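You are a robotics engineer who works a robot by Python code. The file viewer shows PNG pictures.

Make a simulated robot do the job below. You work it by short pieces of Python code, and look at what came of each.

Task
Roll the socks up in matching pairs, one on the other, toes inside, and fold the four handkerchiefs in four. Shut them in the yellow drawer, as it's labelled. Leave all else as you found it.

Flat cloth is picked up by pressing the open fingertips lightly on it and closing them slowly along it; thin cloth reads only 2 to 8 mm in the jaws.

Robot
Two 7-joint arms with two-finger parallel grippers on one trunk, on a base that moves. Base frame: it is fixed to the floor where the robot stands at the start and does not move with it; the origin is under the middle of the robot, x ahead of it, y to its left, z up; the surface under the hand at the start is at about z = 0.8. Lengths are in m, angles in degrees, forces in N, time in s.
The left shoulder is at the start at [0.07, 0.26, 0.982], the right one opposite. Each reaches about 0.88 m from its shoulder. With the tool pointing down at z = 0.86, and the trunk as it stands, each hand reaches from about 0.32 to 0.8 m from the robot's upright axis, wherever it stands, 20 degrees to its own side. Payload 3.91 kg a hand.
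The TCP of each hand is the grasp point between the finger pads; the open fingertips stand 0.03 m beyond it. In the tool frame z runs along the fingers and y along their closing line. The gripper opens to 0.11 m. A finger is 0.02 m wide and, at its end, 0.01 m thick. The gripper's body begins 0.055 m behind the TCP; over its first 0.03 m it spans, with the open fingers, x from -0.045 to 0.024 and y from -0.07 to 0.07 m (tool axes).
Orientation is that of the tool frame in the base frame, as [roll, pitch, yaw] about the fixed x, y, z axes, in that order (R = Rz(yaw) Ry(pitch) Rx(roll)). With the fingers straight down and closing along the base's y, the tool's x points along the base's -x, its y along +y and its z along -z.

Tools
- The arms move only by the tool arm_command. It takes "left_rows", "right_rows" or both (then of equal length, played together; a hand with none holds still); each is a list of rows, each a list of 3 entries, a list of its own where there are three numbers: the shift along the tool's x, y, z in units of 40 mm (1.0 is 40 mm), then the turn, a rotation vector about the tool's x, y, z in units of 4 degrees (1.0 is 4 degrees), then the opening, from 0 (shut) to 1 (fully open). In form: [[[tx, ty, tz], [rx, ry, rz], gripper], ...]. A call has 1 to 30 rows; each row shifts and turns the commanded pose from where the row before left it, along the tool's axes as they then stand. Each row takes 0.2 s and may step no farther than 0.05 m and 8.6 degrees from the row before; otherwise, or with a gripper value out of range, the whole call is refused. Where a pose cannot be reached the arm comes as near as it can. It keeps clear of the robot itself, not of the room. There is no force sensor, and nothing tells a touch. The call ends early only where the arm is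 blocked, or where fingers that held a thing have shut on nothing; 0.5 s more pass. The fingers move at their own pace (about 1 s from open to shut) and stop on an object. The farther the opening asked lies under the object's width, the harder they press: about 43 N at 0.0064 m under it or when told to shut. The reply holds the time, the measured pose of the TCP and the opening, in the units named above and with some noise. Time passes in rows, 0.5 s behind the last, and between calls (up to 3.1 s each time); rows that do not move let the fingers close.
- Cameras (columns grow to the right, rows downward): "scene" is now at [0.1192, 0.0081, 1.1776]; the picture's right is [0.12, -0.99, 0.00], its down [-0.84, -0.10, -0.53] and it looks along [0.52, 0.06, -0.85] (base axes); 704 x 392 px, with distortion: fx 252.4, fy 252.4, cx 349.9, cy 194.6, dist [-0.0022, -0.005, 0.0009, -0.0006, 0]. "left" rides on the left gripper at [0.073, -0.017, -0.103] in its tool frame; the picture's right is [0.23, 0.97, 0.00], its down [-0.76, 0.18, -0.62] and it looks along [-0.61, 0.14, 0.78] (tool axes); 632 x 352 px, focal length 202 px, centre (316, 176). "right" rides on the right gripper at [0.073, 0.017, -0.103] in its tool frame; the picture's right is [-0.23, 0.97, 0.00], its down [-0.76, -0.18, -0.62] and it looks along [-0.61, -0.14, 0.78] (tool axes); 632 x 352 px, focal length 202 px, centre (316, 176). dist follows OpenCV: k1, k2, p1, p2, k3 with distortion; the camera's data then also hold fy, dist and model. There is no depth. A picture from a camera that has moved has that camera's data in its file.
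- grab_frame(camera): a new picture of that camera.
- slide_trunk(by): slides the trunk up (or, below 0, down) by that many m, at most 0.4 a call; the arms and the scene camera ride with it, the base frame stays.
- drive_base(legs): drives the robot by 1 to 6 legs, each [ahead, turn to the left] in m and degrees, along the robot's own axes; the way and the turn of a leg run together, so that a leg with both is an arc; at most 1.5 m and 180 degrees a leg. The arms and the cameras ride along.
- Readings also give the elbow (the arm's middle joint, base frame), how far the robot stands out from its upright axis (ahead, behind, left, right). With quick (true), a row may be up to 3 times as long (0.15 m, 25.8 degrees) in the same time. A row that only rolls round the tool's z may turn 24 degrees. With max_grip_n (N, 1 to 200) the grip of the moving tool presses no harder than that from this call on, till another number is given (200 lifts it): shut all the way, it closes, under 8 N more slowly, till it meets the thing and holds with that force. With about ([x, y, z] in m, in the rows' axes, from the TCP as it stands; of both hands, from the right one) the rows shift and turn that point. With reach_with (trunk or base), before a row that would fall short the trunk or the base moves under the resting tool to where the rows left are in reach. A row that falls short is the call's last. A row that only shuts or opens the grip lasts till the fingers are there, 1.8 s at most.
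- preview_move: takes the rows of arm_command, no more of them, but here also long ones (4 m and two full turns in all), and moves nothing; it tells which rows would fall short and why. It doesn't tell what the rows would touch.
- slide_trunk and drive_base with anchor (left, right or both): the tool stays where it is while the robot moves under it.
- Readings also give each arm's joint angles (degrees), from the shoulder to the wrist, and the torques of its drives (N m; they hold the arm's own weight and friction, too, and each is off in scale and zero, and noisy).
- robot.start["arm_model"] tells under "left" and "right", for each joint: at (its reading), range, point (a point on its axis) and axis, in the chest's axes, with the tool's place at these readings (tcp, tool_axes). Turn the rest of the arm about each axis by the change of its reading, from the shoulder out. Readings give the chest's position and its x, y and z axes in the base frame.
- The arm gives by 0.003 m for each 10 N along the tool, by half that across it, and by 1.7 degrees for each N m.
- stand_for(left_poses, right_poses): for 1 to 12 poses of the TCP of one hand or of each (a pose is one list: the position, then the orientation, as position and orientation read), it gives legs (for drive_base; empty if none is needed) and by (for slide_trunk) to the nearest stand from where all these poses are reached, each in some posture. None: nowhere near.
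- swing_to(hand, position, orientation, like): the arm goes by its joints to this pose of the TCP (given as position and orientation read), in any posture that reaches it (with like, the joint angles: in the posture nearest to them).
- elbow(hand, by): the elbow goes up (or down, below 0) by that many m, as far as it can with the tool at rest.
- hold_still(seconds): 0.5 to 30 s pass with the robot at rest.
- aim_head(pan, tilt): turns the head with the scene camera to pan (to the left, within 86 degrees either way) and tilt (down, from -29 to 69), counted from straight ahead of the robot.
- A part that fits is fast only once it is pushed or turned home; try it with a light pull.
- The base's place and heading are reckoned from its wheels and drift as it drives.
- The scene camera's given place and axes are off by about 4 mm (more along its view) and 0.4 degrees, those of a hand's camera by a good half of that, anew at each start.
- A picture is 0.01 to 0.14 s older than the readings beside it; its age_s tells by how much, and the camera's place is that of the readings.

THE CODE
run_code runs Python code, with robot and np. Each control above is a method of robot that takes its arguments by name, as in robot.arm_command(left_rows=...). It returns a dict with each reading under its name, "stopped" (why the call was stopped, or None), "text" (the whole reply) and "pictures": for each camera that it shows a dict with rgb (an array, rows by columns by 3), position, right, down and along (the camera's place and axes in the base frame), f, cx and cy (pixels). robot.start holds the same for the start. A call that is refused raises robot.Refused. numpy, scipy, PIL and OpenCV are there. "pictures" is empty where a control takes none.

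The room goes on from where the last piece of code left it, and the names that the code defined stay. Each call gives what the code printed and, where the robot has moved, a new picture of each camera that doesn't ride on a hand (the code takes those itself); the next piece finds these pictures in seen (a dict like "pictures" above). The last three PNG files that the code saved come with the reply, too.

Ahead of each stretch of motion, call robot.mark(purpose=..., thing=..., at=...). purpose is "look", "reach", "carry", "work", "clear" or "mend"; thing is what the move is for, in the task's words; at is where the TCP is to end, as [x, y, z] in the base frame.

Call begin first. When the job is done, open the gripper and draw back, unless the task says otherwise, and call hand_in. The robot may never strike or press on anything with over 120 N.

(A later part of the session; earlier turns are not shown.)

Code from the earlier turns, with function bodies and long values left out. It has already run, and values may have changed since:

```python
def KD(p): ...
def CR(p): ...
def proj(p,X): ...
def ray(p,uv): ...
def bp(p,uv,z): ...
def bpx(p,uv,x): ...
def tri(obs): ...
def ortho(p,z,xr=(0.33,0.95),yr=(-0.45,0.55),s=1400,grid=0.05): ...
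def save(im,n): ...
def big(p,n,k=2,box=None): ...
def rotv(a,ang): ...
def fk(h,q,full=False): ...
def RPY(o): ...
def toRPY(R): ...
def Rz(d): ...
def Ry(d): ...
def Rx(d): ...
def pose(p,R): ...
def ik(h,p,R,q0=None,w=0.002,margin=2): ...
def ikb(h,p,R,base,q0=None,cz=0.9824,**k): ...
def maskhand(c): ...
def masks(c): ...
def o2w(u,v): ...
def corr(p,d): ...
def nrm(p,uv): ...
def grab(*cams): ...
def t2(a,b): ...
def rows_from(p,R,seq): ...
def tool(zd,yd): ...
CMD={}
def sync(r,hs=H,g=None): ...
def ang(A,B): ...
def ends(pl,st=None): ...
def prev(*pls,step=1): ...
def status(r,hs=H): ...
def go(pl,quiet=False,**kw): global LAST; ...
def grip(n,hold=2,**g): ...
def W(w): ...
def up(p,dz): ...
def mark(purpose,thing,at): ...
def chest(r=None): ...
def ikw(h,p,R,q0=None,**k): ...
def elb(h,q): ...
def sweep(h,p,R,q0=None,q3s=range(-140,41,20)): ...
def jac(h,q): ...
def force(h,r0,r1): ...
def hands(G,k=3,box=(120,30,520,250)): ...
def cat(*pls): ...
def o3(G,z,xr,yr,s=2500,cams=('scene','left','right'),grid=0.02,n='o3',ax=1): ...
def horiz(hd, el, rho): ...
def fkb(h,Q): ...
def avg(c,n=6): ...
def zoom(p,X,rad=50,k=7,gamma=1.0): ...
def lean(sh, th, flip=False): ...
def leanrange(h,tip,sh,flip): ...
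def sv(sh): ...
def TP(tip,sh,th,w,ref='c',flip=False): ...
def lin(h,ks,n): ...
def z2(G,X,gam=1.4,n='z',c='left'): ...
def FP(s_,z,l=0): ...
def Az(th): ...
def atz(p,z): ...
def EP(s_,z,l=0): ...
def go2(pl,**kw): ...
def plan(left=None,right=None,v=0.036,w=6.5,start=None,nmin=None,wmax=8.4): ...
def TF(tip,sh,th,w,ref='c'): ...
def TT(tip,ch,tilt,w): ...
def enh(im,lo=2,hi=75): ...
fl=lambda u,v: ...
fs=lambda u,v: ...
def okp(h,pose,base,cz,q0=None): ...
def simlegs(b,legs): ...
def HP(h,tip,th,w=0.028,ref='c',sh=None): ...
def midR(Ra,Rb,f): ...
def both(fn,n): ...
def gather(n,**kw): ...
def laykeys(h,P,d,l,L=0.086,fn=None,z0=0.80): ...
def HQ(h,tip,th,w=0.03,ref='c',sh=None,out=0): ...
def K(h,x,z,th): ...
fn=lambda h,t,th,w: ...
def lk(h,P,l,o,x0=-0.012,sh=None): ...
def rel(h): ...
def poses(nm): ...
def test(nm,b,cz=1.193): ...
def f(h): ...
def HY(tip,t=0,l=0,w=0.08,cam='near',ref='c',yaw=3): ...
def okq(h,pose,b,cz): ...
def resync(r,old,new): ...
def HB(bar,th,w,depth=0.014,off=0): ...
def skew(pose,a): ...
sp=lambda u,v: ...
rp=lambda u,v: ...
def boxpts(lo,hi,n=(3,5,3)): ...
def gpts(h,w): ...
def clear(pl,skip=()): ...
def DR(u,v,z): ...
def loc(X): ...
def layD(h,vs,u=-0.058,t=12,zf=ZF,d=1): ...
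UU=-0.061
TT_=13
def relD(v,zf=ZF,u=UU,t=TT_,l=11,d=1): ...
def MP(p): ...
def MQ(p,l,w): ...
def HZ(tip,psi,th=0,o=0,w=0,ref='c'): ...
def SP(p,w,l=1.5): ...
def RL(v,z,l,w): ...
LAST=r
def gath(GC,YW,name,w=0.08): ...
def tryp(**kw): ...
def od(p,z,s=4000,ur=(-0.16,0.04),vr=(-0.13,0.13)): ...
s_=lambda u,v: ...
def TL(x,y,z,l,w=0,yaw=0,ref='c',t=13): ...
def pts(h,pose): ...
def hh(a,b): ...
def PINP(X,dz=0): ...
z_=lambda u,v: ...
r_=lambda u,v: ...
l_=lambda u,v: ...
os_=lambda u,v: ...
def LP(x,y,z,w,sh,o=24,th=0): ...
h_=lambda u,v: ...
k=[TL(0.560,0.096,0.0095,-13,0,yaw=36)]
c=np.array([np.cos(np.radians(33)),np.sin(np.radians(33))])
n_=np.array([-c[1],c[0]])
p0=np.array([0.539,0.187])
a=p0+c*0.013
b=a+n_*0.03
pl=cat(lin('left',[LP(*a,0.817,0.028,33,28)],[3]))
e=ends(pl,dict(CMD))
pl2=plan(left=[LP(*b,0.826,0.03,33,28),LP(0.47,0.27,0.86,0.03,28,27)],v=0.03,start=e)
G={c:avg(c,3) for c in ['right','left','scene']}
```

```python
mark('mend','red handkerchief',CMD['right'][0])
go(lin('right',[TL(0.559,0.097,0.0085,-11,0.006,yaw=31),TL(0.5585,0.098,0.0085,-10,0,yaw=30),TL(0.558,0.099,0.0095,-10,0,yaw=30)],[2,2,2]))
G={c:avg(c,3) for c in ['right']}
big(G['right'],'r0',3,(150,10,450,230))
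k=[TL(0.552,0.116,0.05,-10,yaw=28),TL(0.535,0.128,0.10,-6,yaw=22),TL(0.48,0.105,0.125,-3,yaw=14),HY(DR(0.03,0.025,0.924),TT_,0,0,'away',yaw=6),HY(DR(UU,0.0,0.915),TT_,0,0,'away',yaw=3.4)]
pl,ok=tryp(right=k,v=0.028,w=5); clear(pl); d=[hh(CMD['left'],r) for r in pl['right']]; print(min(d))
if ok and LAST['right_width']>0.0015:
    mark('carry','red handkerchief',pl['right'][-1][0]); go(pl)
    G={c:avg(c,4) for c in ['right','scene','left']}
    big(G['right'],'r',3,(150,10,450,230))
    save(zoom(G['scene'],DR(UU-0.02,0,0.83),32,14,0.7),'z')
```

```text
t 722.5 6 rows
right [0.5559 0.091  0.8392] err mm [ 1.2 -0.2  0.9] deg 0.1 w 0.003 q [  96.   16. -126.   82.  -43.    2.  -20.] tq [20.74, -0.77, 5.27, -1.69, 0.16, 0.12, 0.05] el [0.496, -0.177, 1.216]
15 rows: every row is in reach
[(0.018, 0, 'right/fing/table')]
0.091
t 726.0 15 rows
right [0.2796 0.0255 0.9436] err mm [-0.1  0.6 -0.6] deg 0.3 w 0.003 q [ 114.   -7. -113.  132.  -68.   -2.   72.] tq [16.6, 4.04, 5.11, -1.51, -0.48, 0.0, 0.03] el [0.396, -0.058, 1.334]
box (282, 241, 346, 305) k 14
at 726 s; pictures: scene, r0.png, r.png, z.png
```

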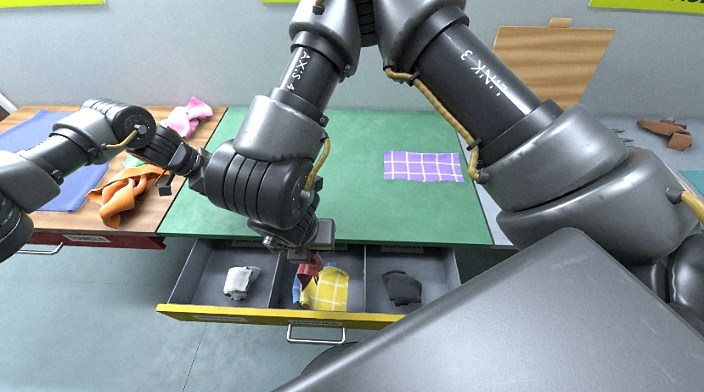

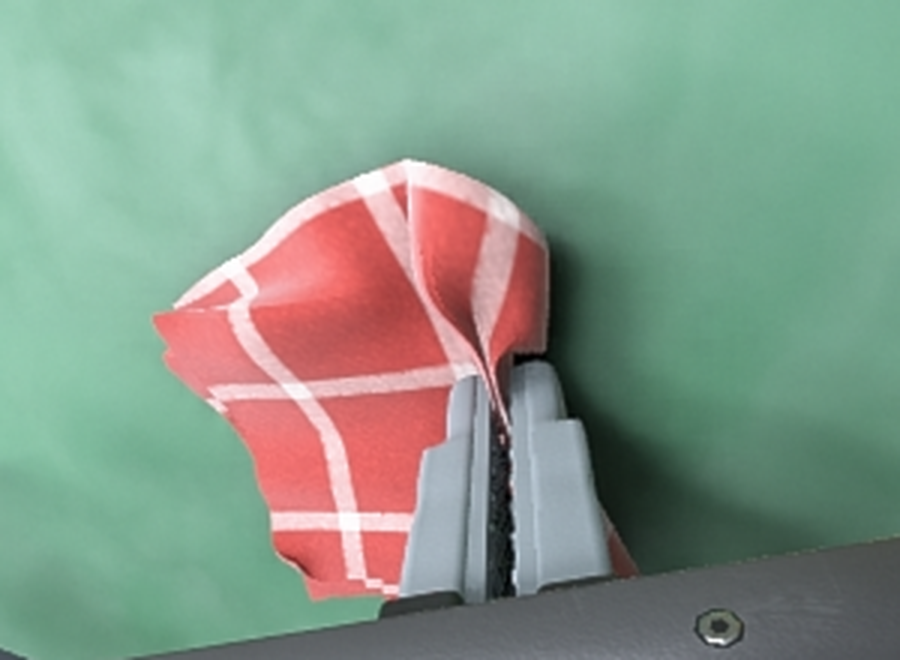

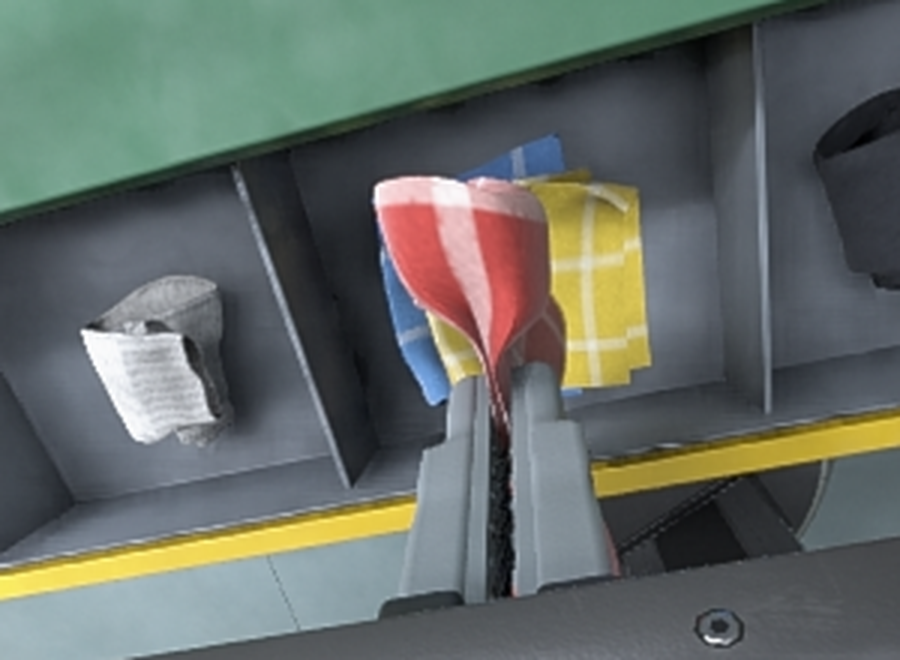

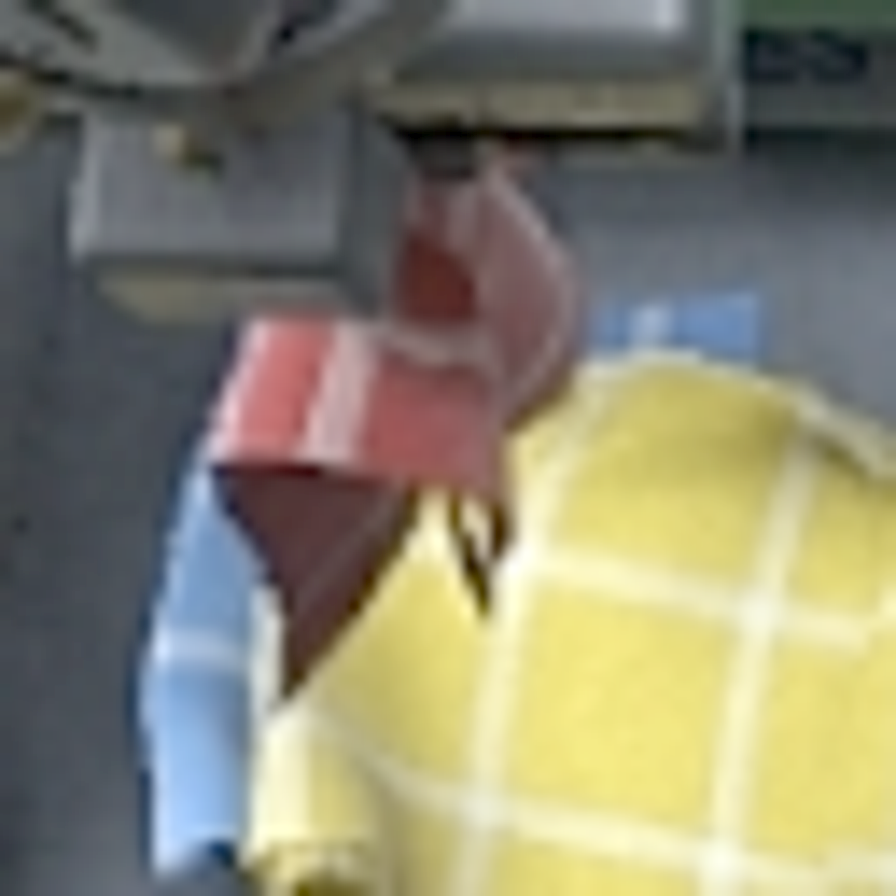

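```python
k=layD('right',[(-0.025,0.224,1),(-0.078,0.17,4),(-0.092,0.135,9),(-0.093,0.113,17),(-0.088,0.095,26),(-0.074,0.081,29),(-0.045,0.073,28),(-0.018,0.061,25),(0.003,0.047,20),(0.016,0.032,15)],UU,TT_)
pl,ok=tryp(right=k,v=0.02,w=5); clear(pl); print(min(hh(CMD['left'],r) for r in pl['right']))
if ok:
    mark('carry','red handkerchief',pl['right'][-1][0]); go(pl)
    G={c:avg(c,6) for c in ['right','scene']}
    big(G['right'],'r',6,(260,10,430,210))
    save(od(G['right'],0.683),'o')
    big(G['scene'],'s',14,(295,252,360,318))
```

```text
19 rows: every row is in reach
[(0.021, 17, 'right/body/front'), (0.022, 18, 'right/body/divL')]
0.168
t 730.7 19 rows
right [0.2783 0.0491 0.7311] err mm [ 0.   0.6 -0.1] deg 0.4 w 0.003 q [  82.  -18. -130.   92.  -73.   -6.   49.] tq [17.03, -1.95, 5.2, -0.01, -0.67, 0.05, -0.02] el [0.361, -0.0, 1.124]
at 731 s; pictures: scene, r.png, o.png, s.png
```

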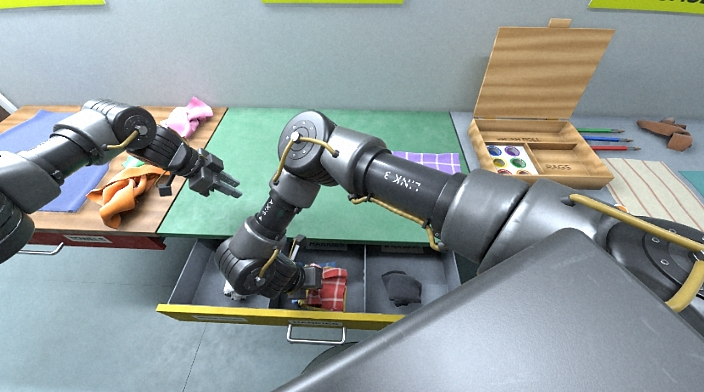

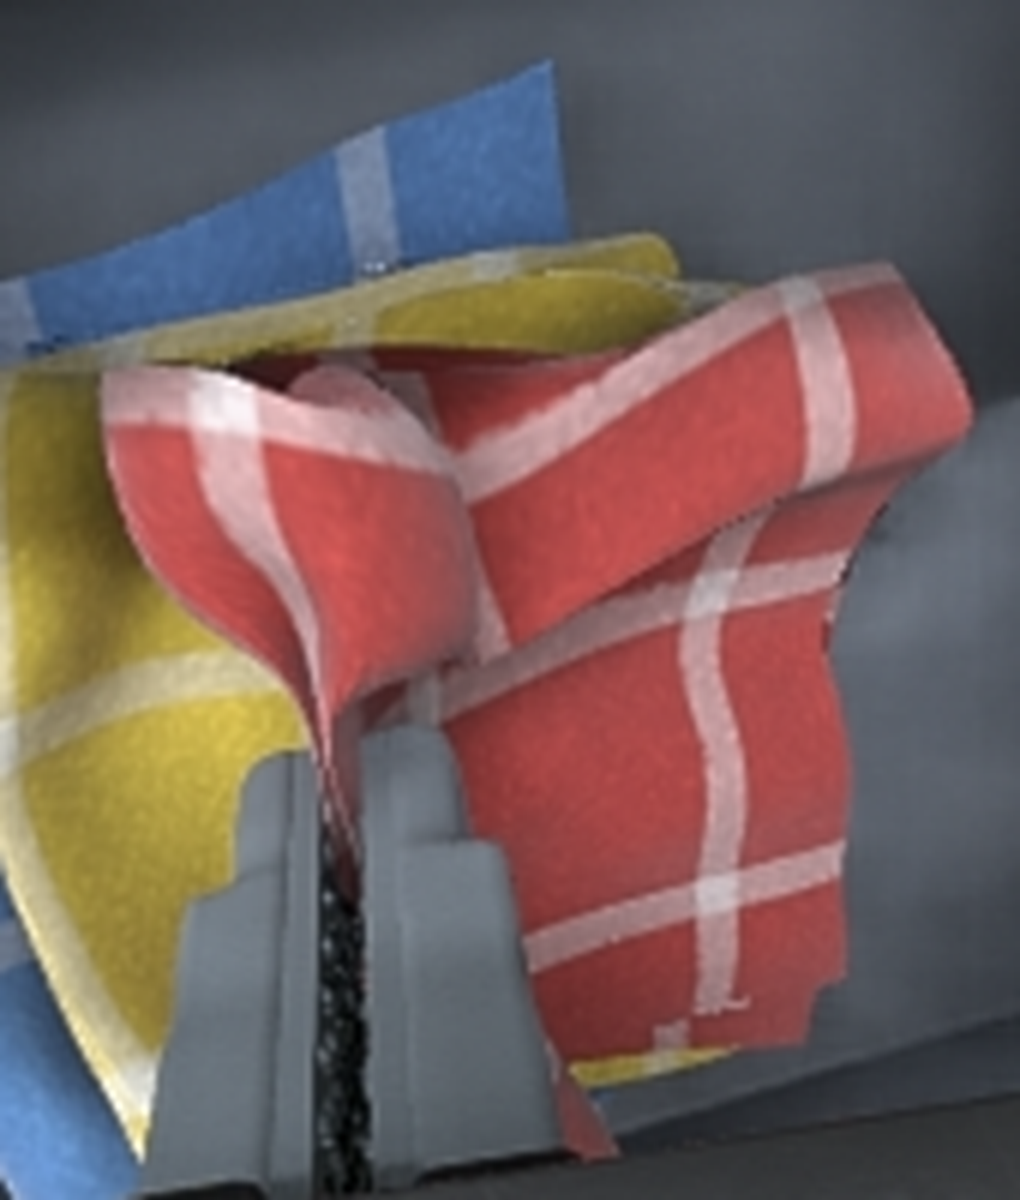

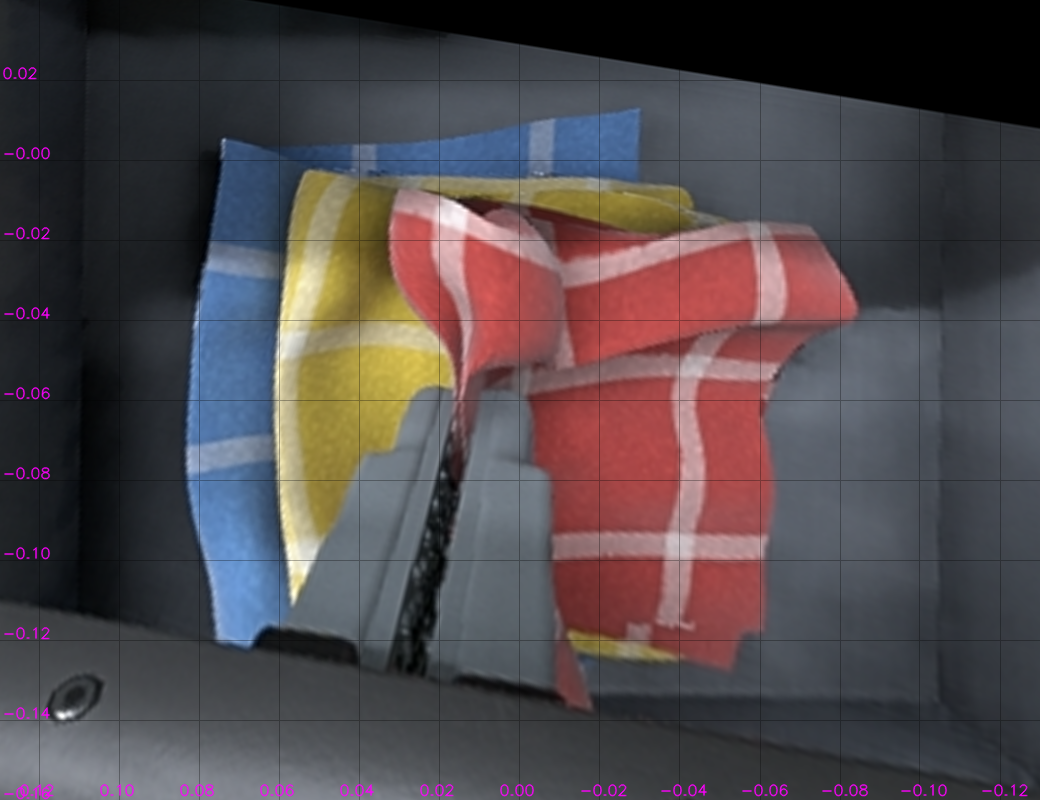

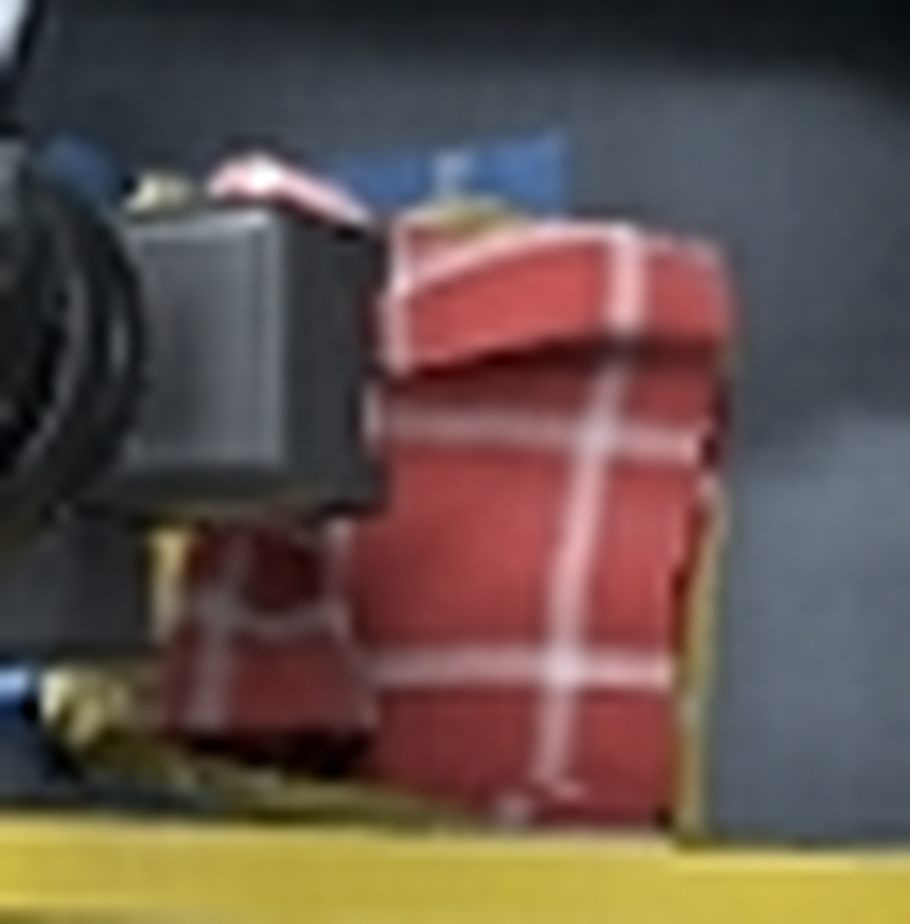

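```python
k=[RL(0.015,0.036,8,0.022),RL(0.026,0.041,3,0.028),RL(0.044,0.045,0,0.028),RL(0.048,0.075,0,0.028),RL(0.03,0.14,0,0.04)]
pl=plan(right=k,v=0.02,w=5,nmin=[3,2,2,2,3]); t=prev(pl); clear(pl)
if 'short' not in t:
    mark('clear','red handkerchief',pl['right'][-1][0]); go(pl)
    G={c:avg(c,6) for c in ['right','scene']}
    big(G['right'],'r',5,(240,40,440,220))
    save(od(G['right'],0.688),'o')
    big(G['scene'],'s',14,(290,252,360,318))
```

```text
14 rows: every row is in reach
[(0.021, 0, 'right/body/front'), (0.024, 0, 'right/body/divL'), (0.025, 7, 'right/fing/divL')]
t 734.0 14 rows
right [0.2765 0.0757 0.8398] err mm [-0.2  0.9 -0.4] deg 0.2 w 0.0399 q [  95.  -12. -118.  113.  -73.  -13.   62.] tq [16.58, 0.85, 6.41, -0.01, -0.52, 0.0, -0.05] el [0.396, -0.022, 1.215]
at 734 s; pictures: scene, r.png, o.png, s.png
```

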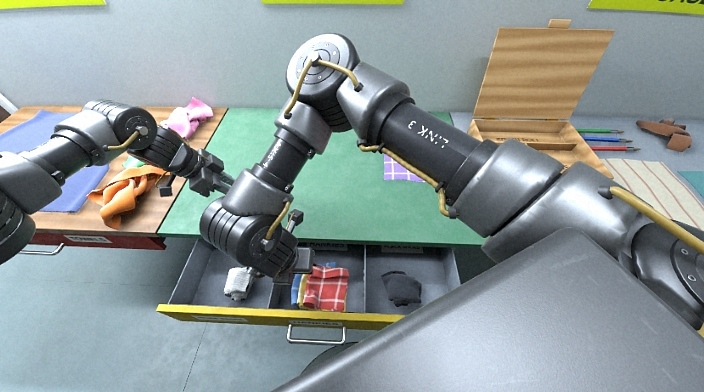

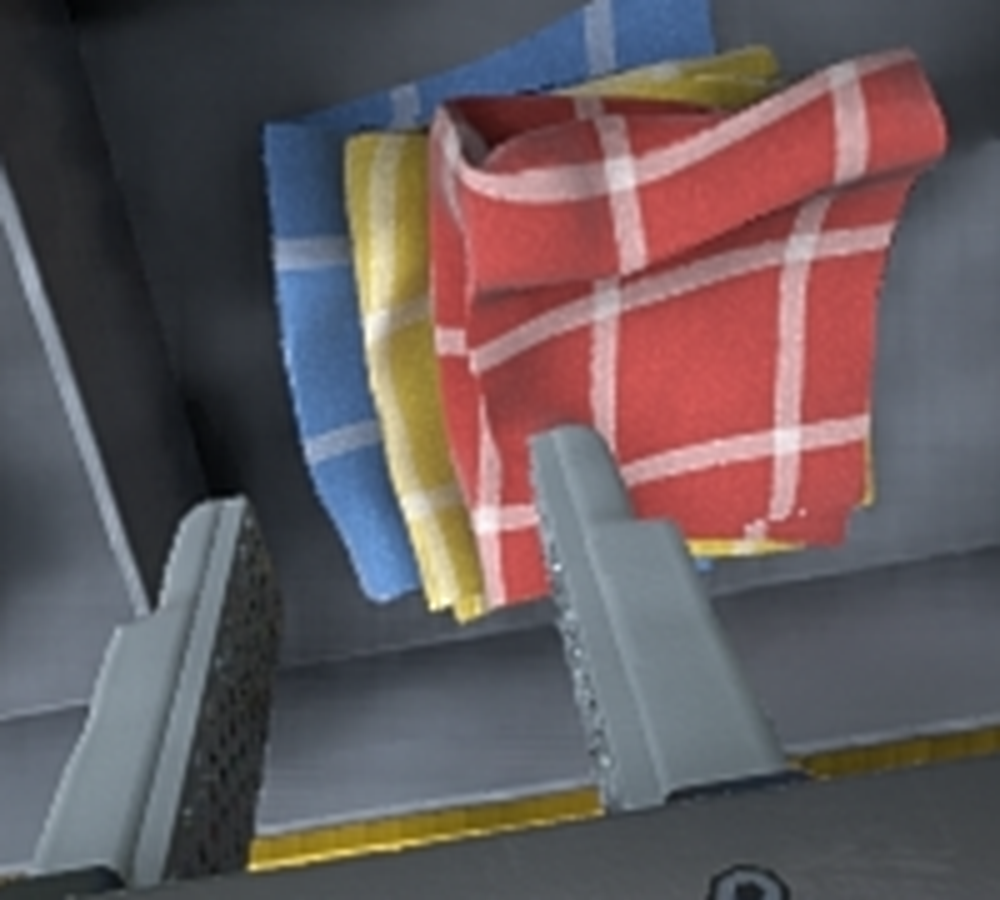

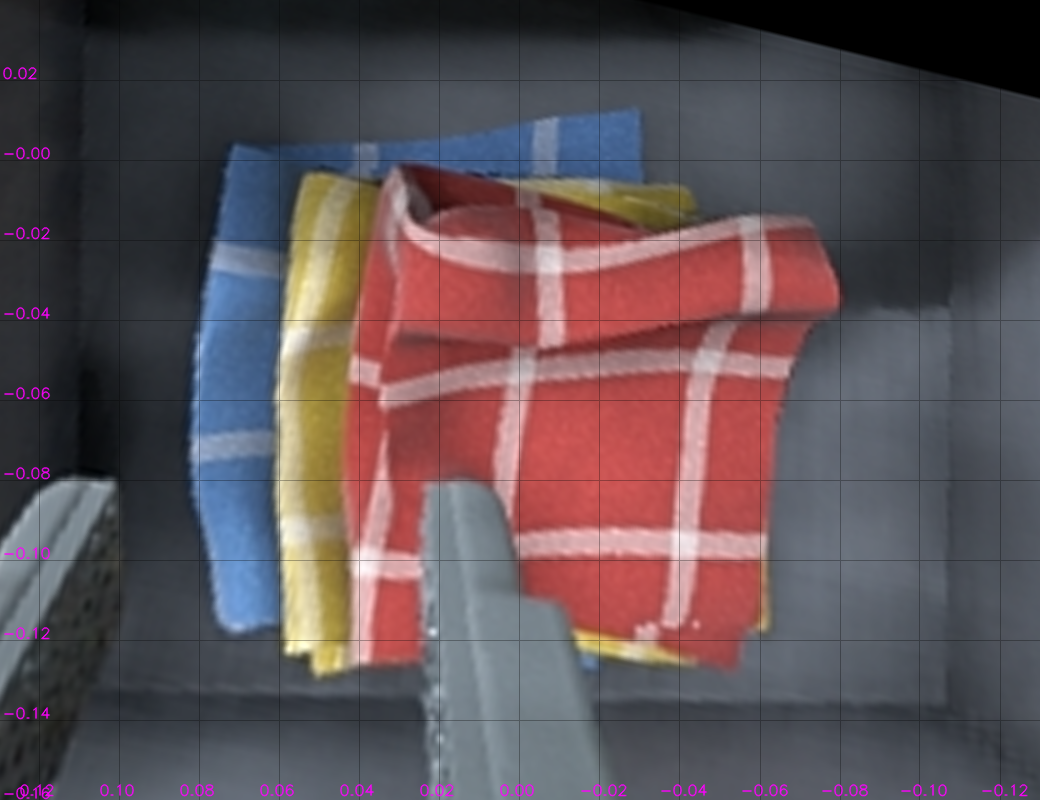

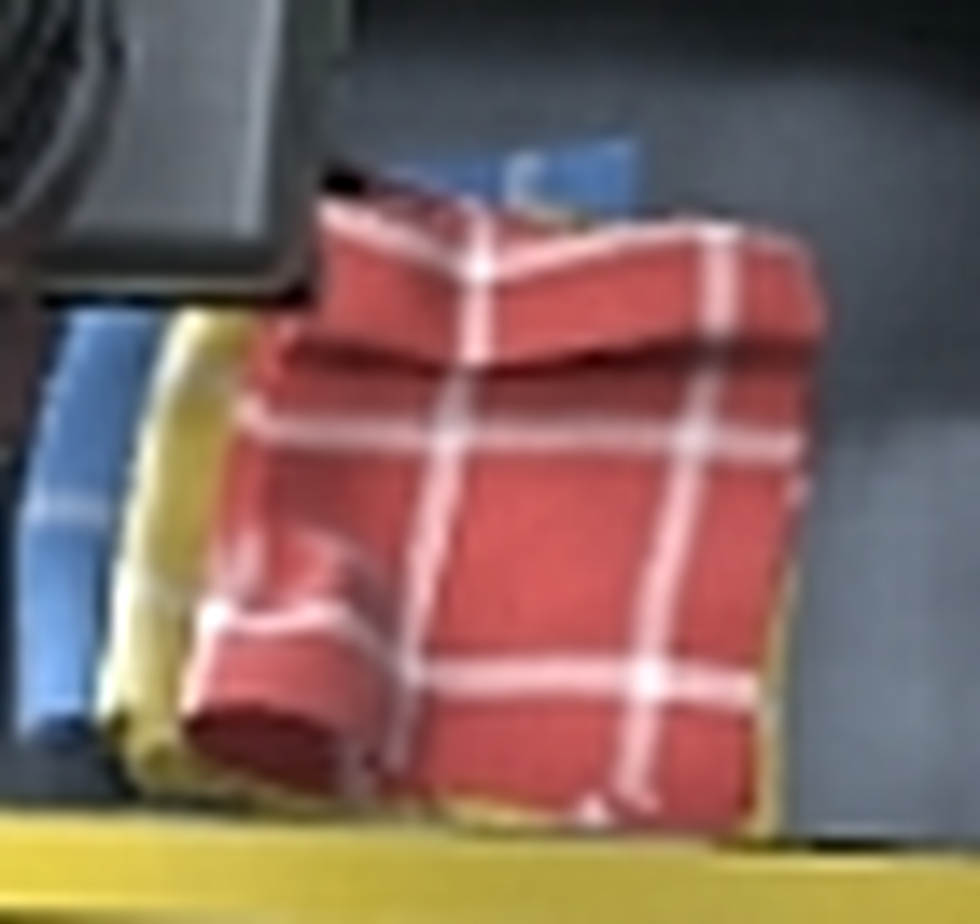

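```python
r_=lambda u,v: np.array([240+u/5-.4,40+v/5-.4]); s_=lambda u,v: np.array([290+u/14-.46,252+v/14-.46])
for n,a,b in [('far corner',(910,50),(808,245)),('edge stripe R',(843,72),(720,235)),('crest R',(850,178),(712,335)),('cross R',(803,245),(697,437)),('edge stripe L',(620,175),(481,270)),('crest L',(632,270),(475,360)),('cross L',(606,305),(450,435)),('near cross R',(787,438),(648,682)),('hinge mid',(470,365),(248,412)),('hinge near',(487,520),(212,615)),('hinge near end',(490,605),(190,725)),('stripe end',(893,236),(803,445))]:
    X,e=tri([(G['right'],r_(*a)),(G['scene'],s_(*b))]); print(n,loc(X),np.round(e,1))
L=avg('left',6); big(L,'l',6,(100,0,300,150))
```

```text
far corner [-0.015 -0.07   0.694] [0.2 0.1]
edge stripe R [-0.016 -0.053  0.703] [0.4 0.1]
crest R [-0.037 -0.052  0.704] [0.9 0.3]
cross R [-0.051 -0.049  0.683] [0.3 0.1]
edge stripe L [-0.025 -0.005  0.703] [0.3 0.1]
crest L [-0.045 -0.005  0.706] [0.3 0.1]
cross L [-0.053  0.     0.688] [0.4 0.2]
near cross R [-0.098 -0.042  0.682] [0.6 0.3]
hinge mid [-0.057  0.036  0.71 ] [1.2 0.5]
hinge near [-0.095  0.039  0.708] [0.8 0.4]
hinge near end [-0.116  0.041  0.712] [0.3 0.1]
stripe end [-0.053 -0.07   0.684] [0.5 0.2]
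at 734 s; pictures: l.png
```

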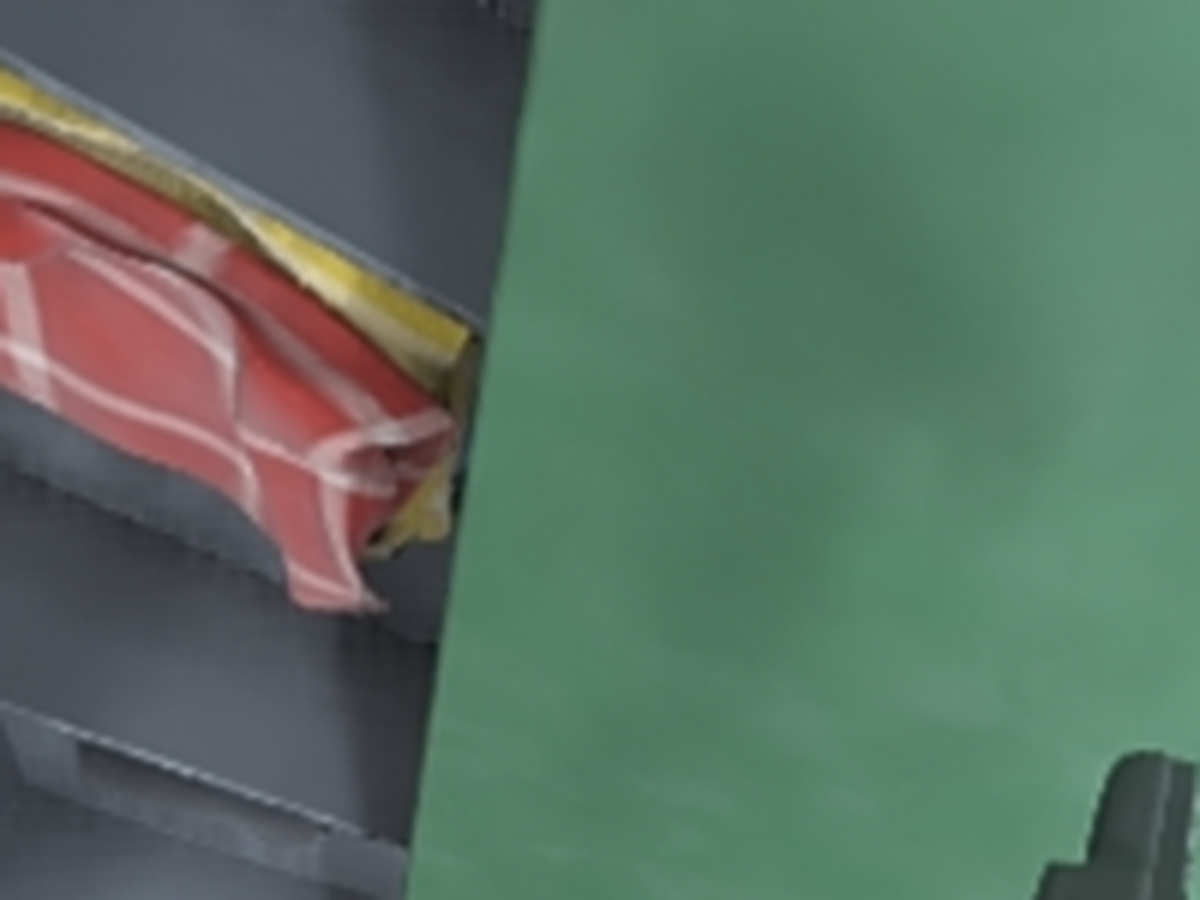

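```python
def DP(u,v,z,w=0.04,t=13,l=0): return HY(DR(u,v,z),t,l,w,'away',yaw=3.4)
k=[DP(-0.04,-0.018,0.745),DP(-0.034,-0.027,0.709),DP(-0.024,-0.027,0.695),DP(-0.013,-0.027,0.6855)]
pl=plan(right=k,v=0.02,nmin=[3,2,2,2]); t=prev(pl); clear(pl)
e=ends(pl,dict(CMD))
k2=[DP(-0.016,-0.027,0.72),DP(-0.036,-0.02,0.80)]
pl2=plan(right=k2,v=0.025,start=e); t2=prev(pl,pl2); clear(pl2)
```

```text
12 rows: every row is in reach
[(0.027, 11, 'right/cam/table'), (0.029, 11, 'right/body/divR')]
19 rows: every row is in reach
[]
at 734 s; pictures: scene
```

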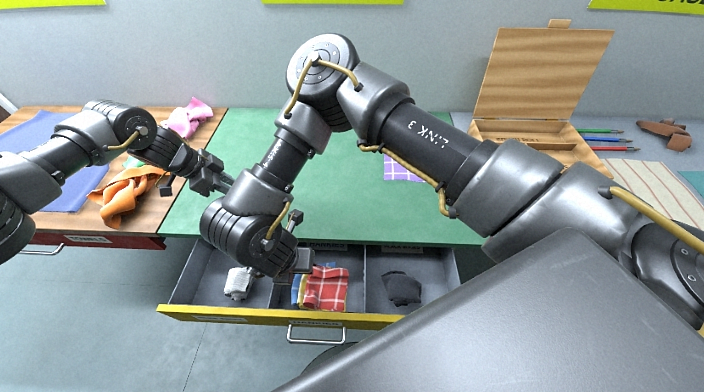

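```python
mark('work','red handkerchief',pl['right'][-1][0]); go(pl)
Ga=avg('right',3)
mark('clear','red handkerchief',pl2['right'][-1][0]); go(pl2)
G={c:avg(c,6) for c in ['right','scene','left']}
big(Ga,'ra',3,(150,10,500,250))
save(od(G['right'],0.688),'o')
big(G['left'],'l',6,(60,0,260,150))
```

```text
t 736.9 12 rows
right [0.3294 0.0011 0.7144] err mm [ 0.2  0.3 -0.3] deg 0.1 w 0.0399 q [  79.    1. -128.  108.  -65.  -31.   45.] tq [17.47, -0.95, 4.65, 1.35, -0.23, -0.31, 0.03] el [0.445, -0.096, 1.104]
t 738.7 7 rows
right [0.3058 0.0062 0.8286] err mm [-0.  -0.2 -0.6] deg 0.1 w 0.0399 q [  94.   -4. -123.  124.  -71.  -20.   64.] tq [17.0, 0.52, 5.17, 1.23, -0.52, -0.08, -0.01] el [0.434, -0.063, 1.21]
at 739 s; pictures: scene, ra.png, o.png, l.png
```

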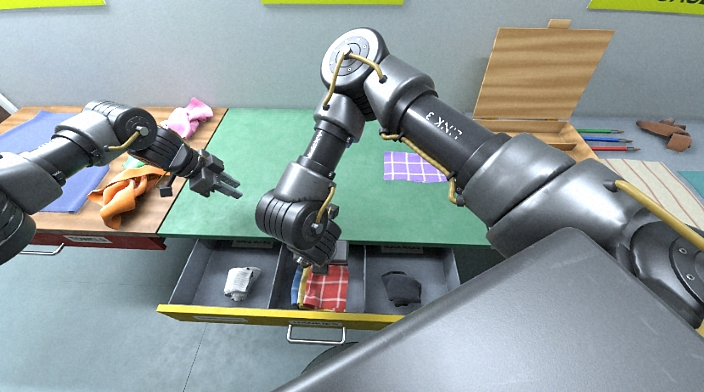

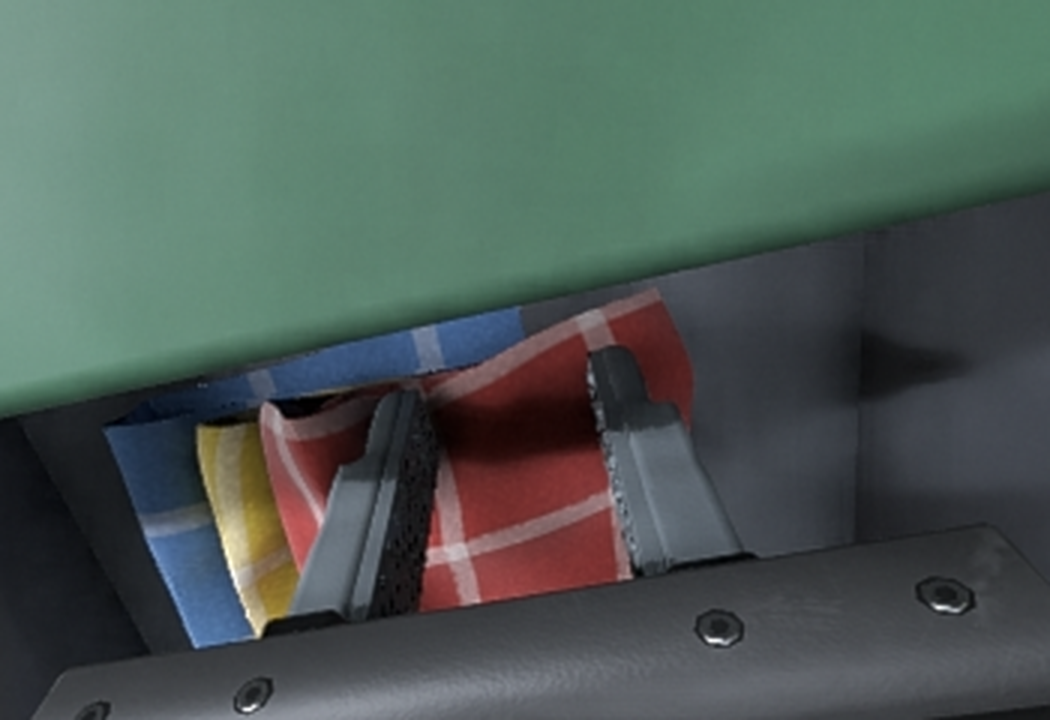

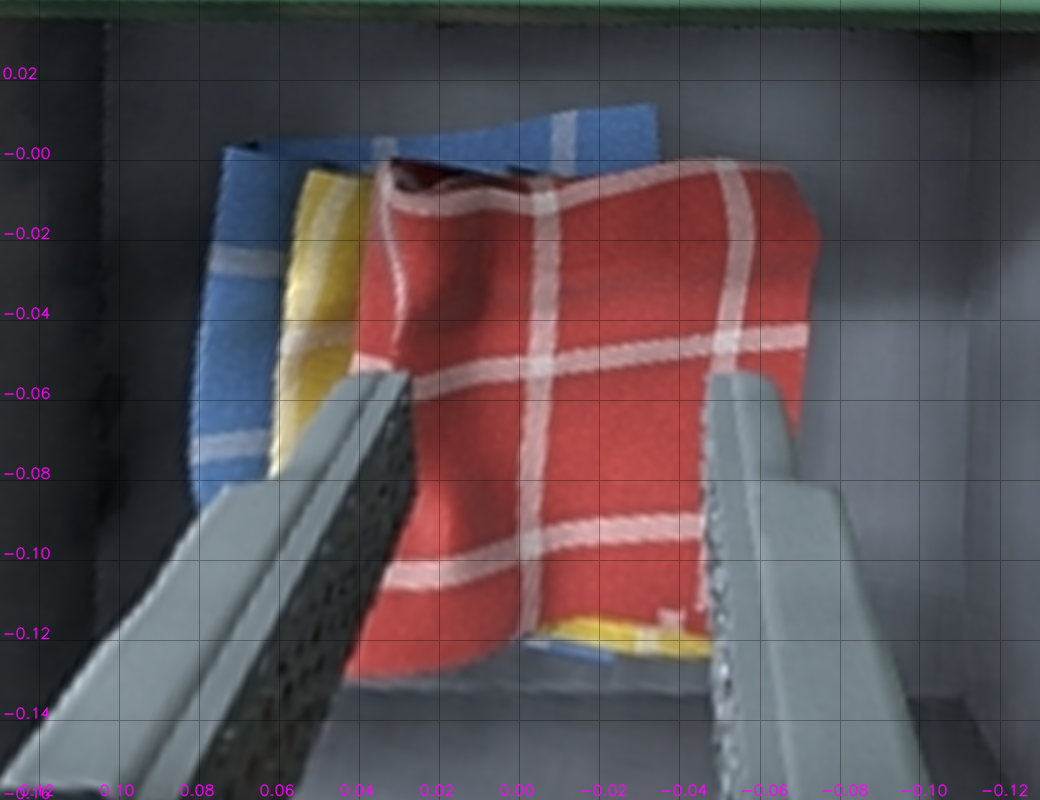

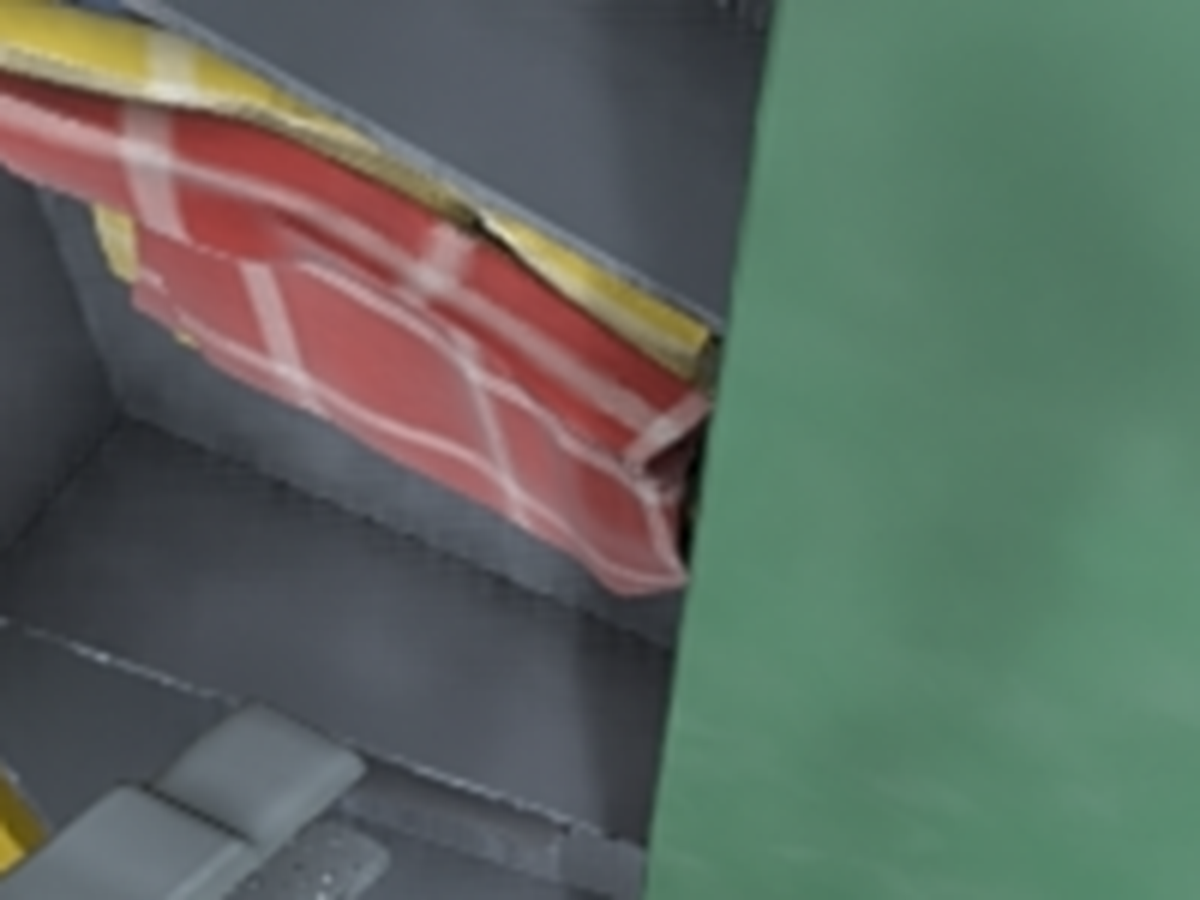

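```python
k=[HY([0.36,-0.025,0.86],13,0,0.05,'away',yaw=3),HY([0.52,-0.14,0.878],13,0,0.07,'away',yaw=2),HY([0.663,-0.258,0.842],13,0,0.08,'away',yaw=1)]
pl,ok=tryp(right=k); clear(pl)
if ok:
    mark('reach','purple handkerchief',pl['right'][-1][0]); go(pl)
    G={c:avg(c,4) for c in ['right','scene']}
    big(G['right'],'r',2)
    save(ortho(G['right'],0.8015,(0.56,0.76),(-0.41,-0.11),4000,0.02),'o3')
    big(G['scene'],'s',14,(290,252,360,318))
```

```text
15 rows: every row is in reach
[]
t 742.2 15 rows
right [ 0.6559 -0.2587  0.8719] err mm [-0.4 -0.6  0.7] deg 0.2 w 0.0799 q [ 102.   57. -123.   94.  -61.   -7.  -24.] tq [17.54, -2.82, 6.93, -1.37, 0.26, -0.35, 0.01] el [0.486, -0.445, 1.224]
at 742 s; pictures: scene, r.png, o3.png, s.png
```

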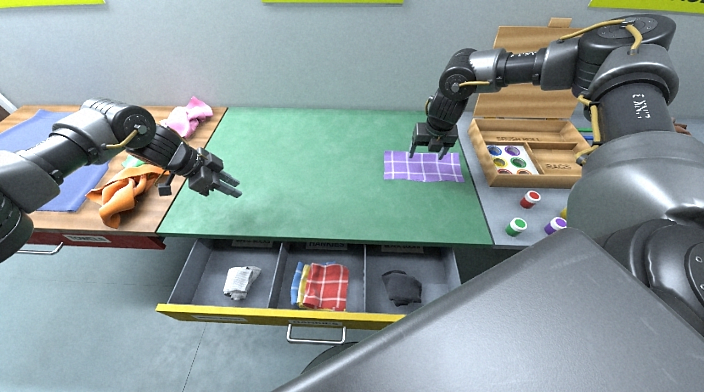

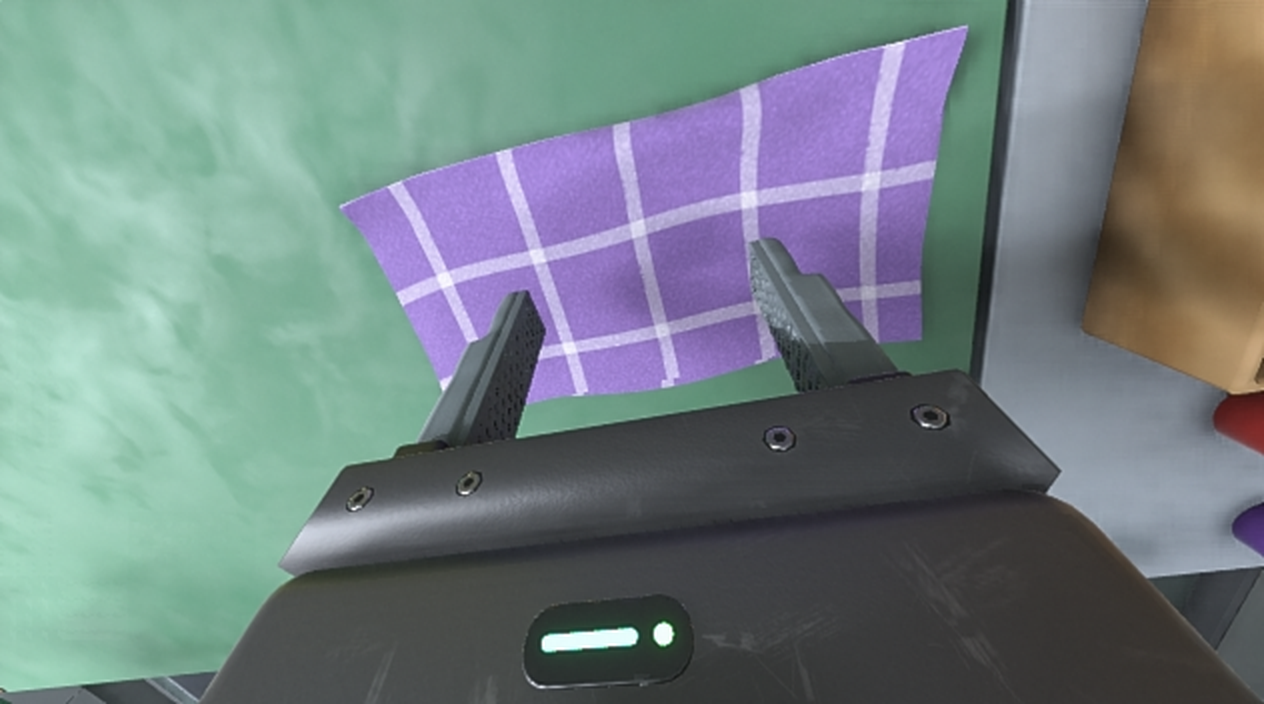

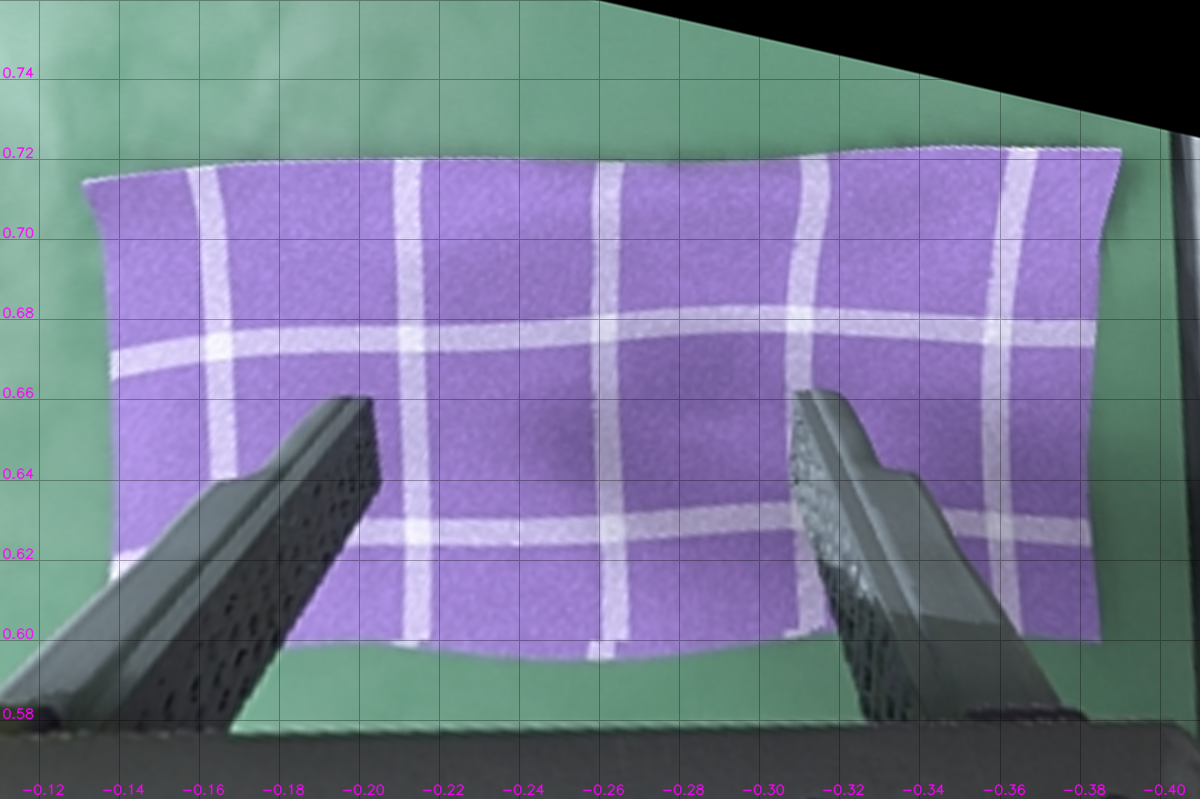

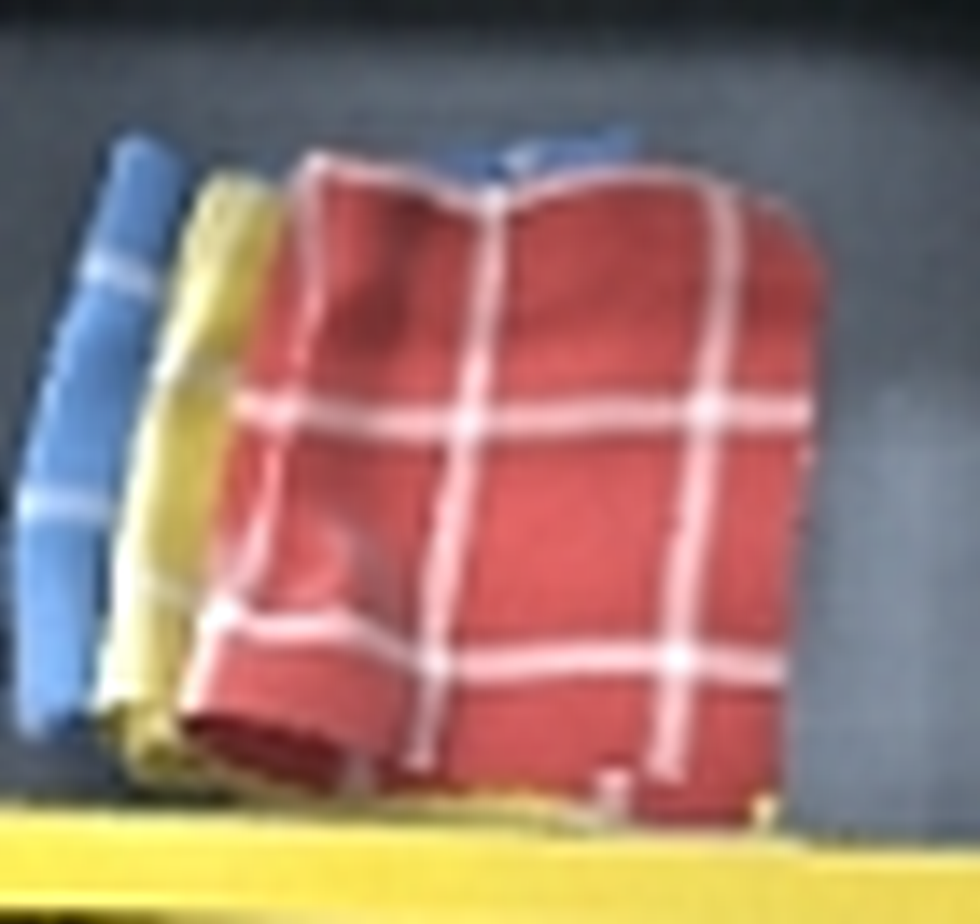

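```python
GC=np.array([0.667,-0.2598,0.8014]); YW=1.0
G=gath(GC,YW,'purple handkerchief')
save(zoom(G['scene'],GC,45,9,1),'z')
```

```text
t 743.5 4 rows
right [ 0.6594 -0.2606  0.8328] err mm [-0.9 -0.7  2.2] deg 0.3 w 0.0799 q [  96.   56. -123.   91.  -56.   -9.  -26.] tq [14.92, -1.51, 5.72, -0.98, 0.27, -0.17, 0.15] el [0.491, -0.437, 1.202]
t 750.9 4 rows
right [ 0.66   -0.2598  0.8329] err mm [-0.3  0.1  2.7] deg 0.3 w 0.0033 q [  96.   56. -123.   91.  -56.   -9.  -26.] tq [15.19, -1.07, 5.52, -0.44, 0.05, -0.11, -0.02] el [0.491, -0.436, 1.202]
box (377, 119, 467, 209) k 9
at 751 s; pictures: scene, r.png, o3.png, z.png
```

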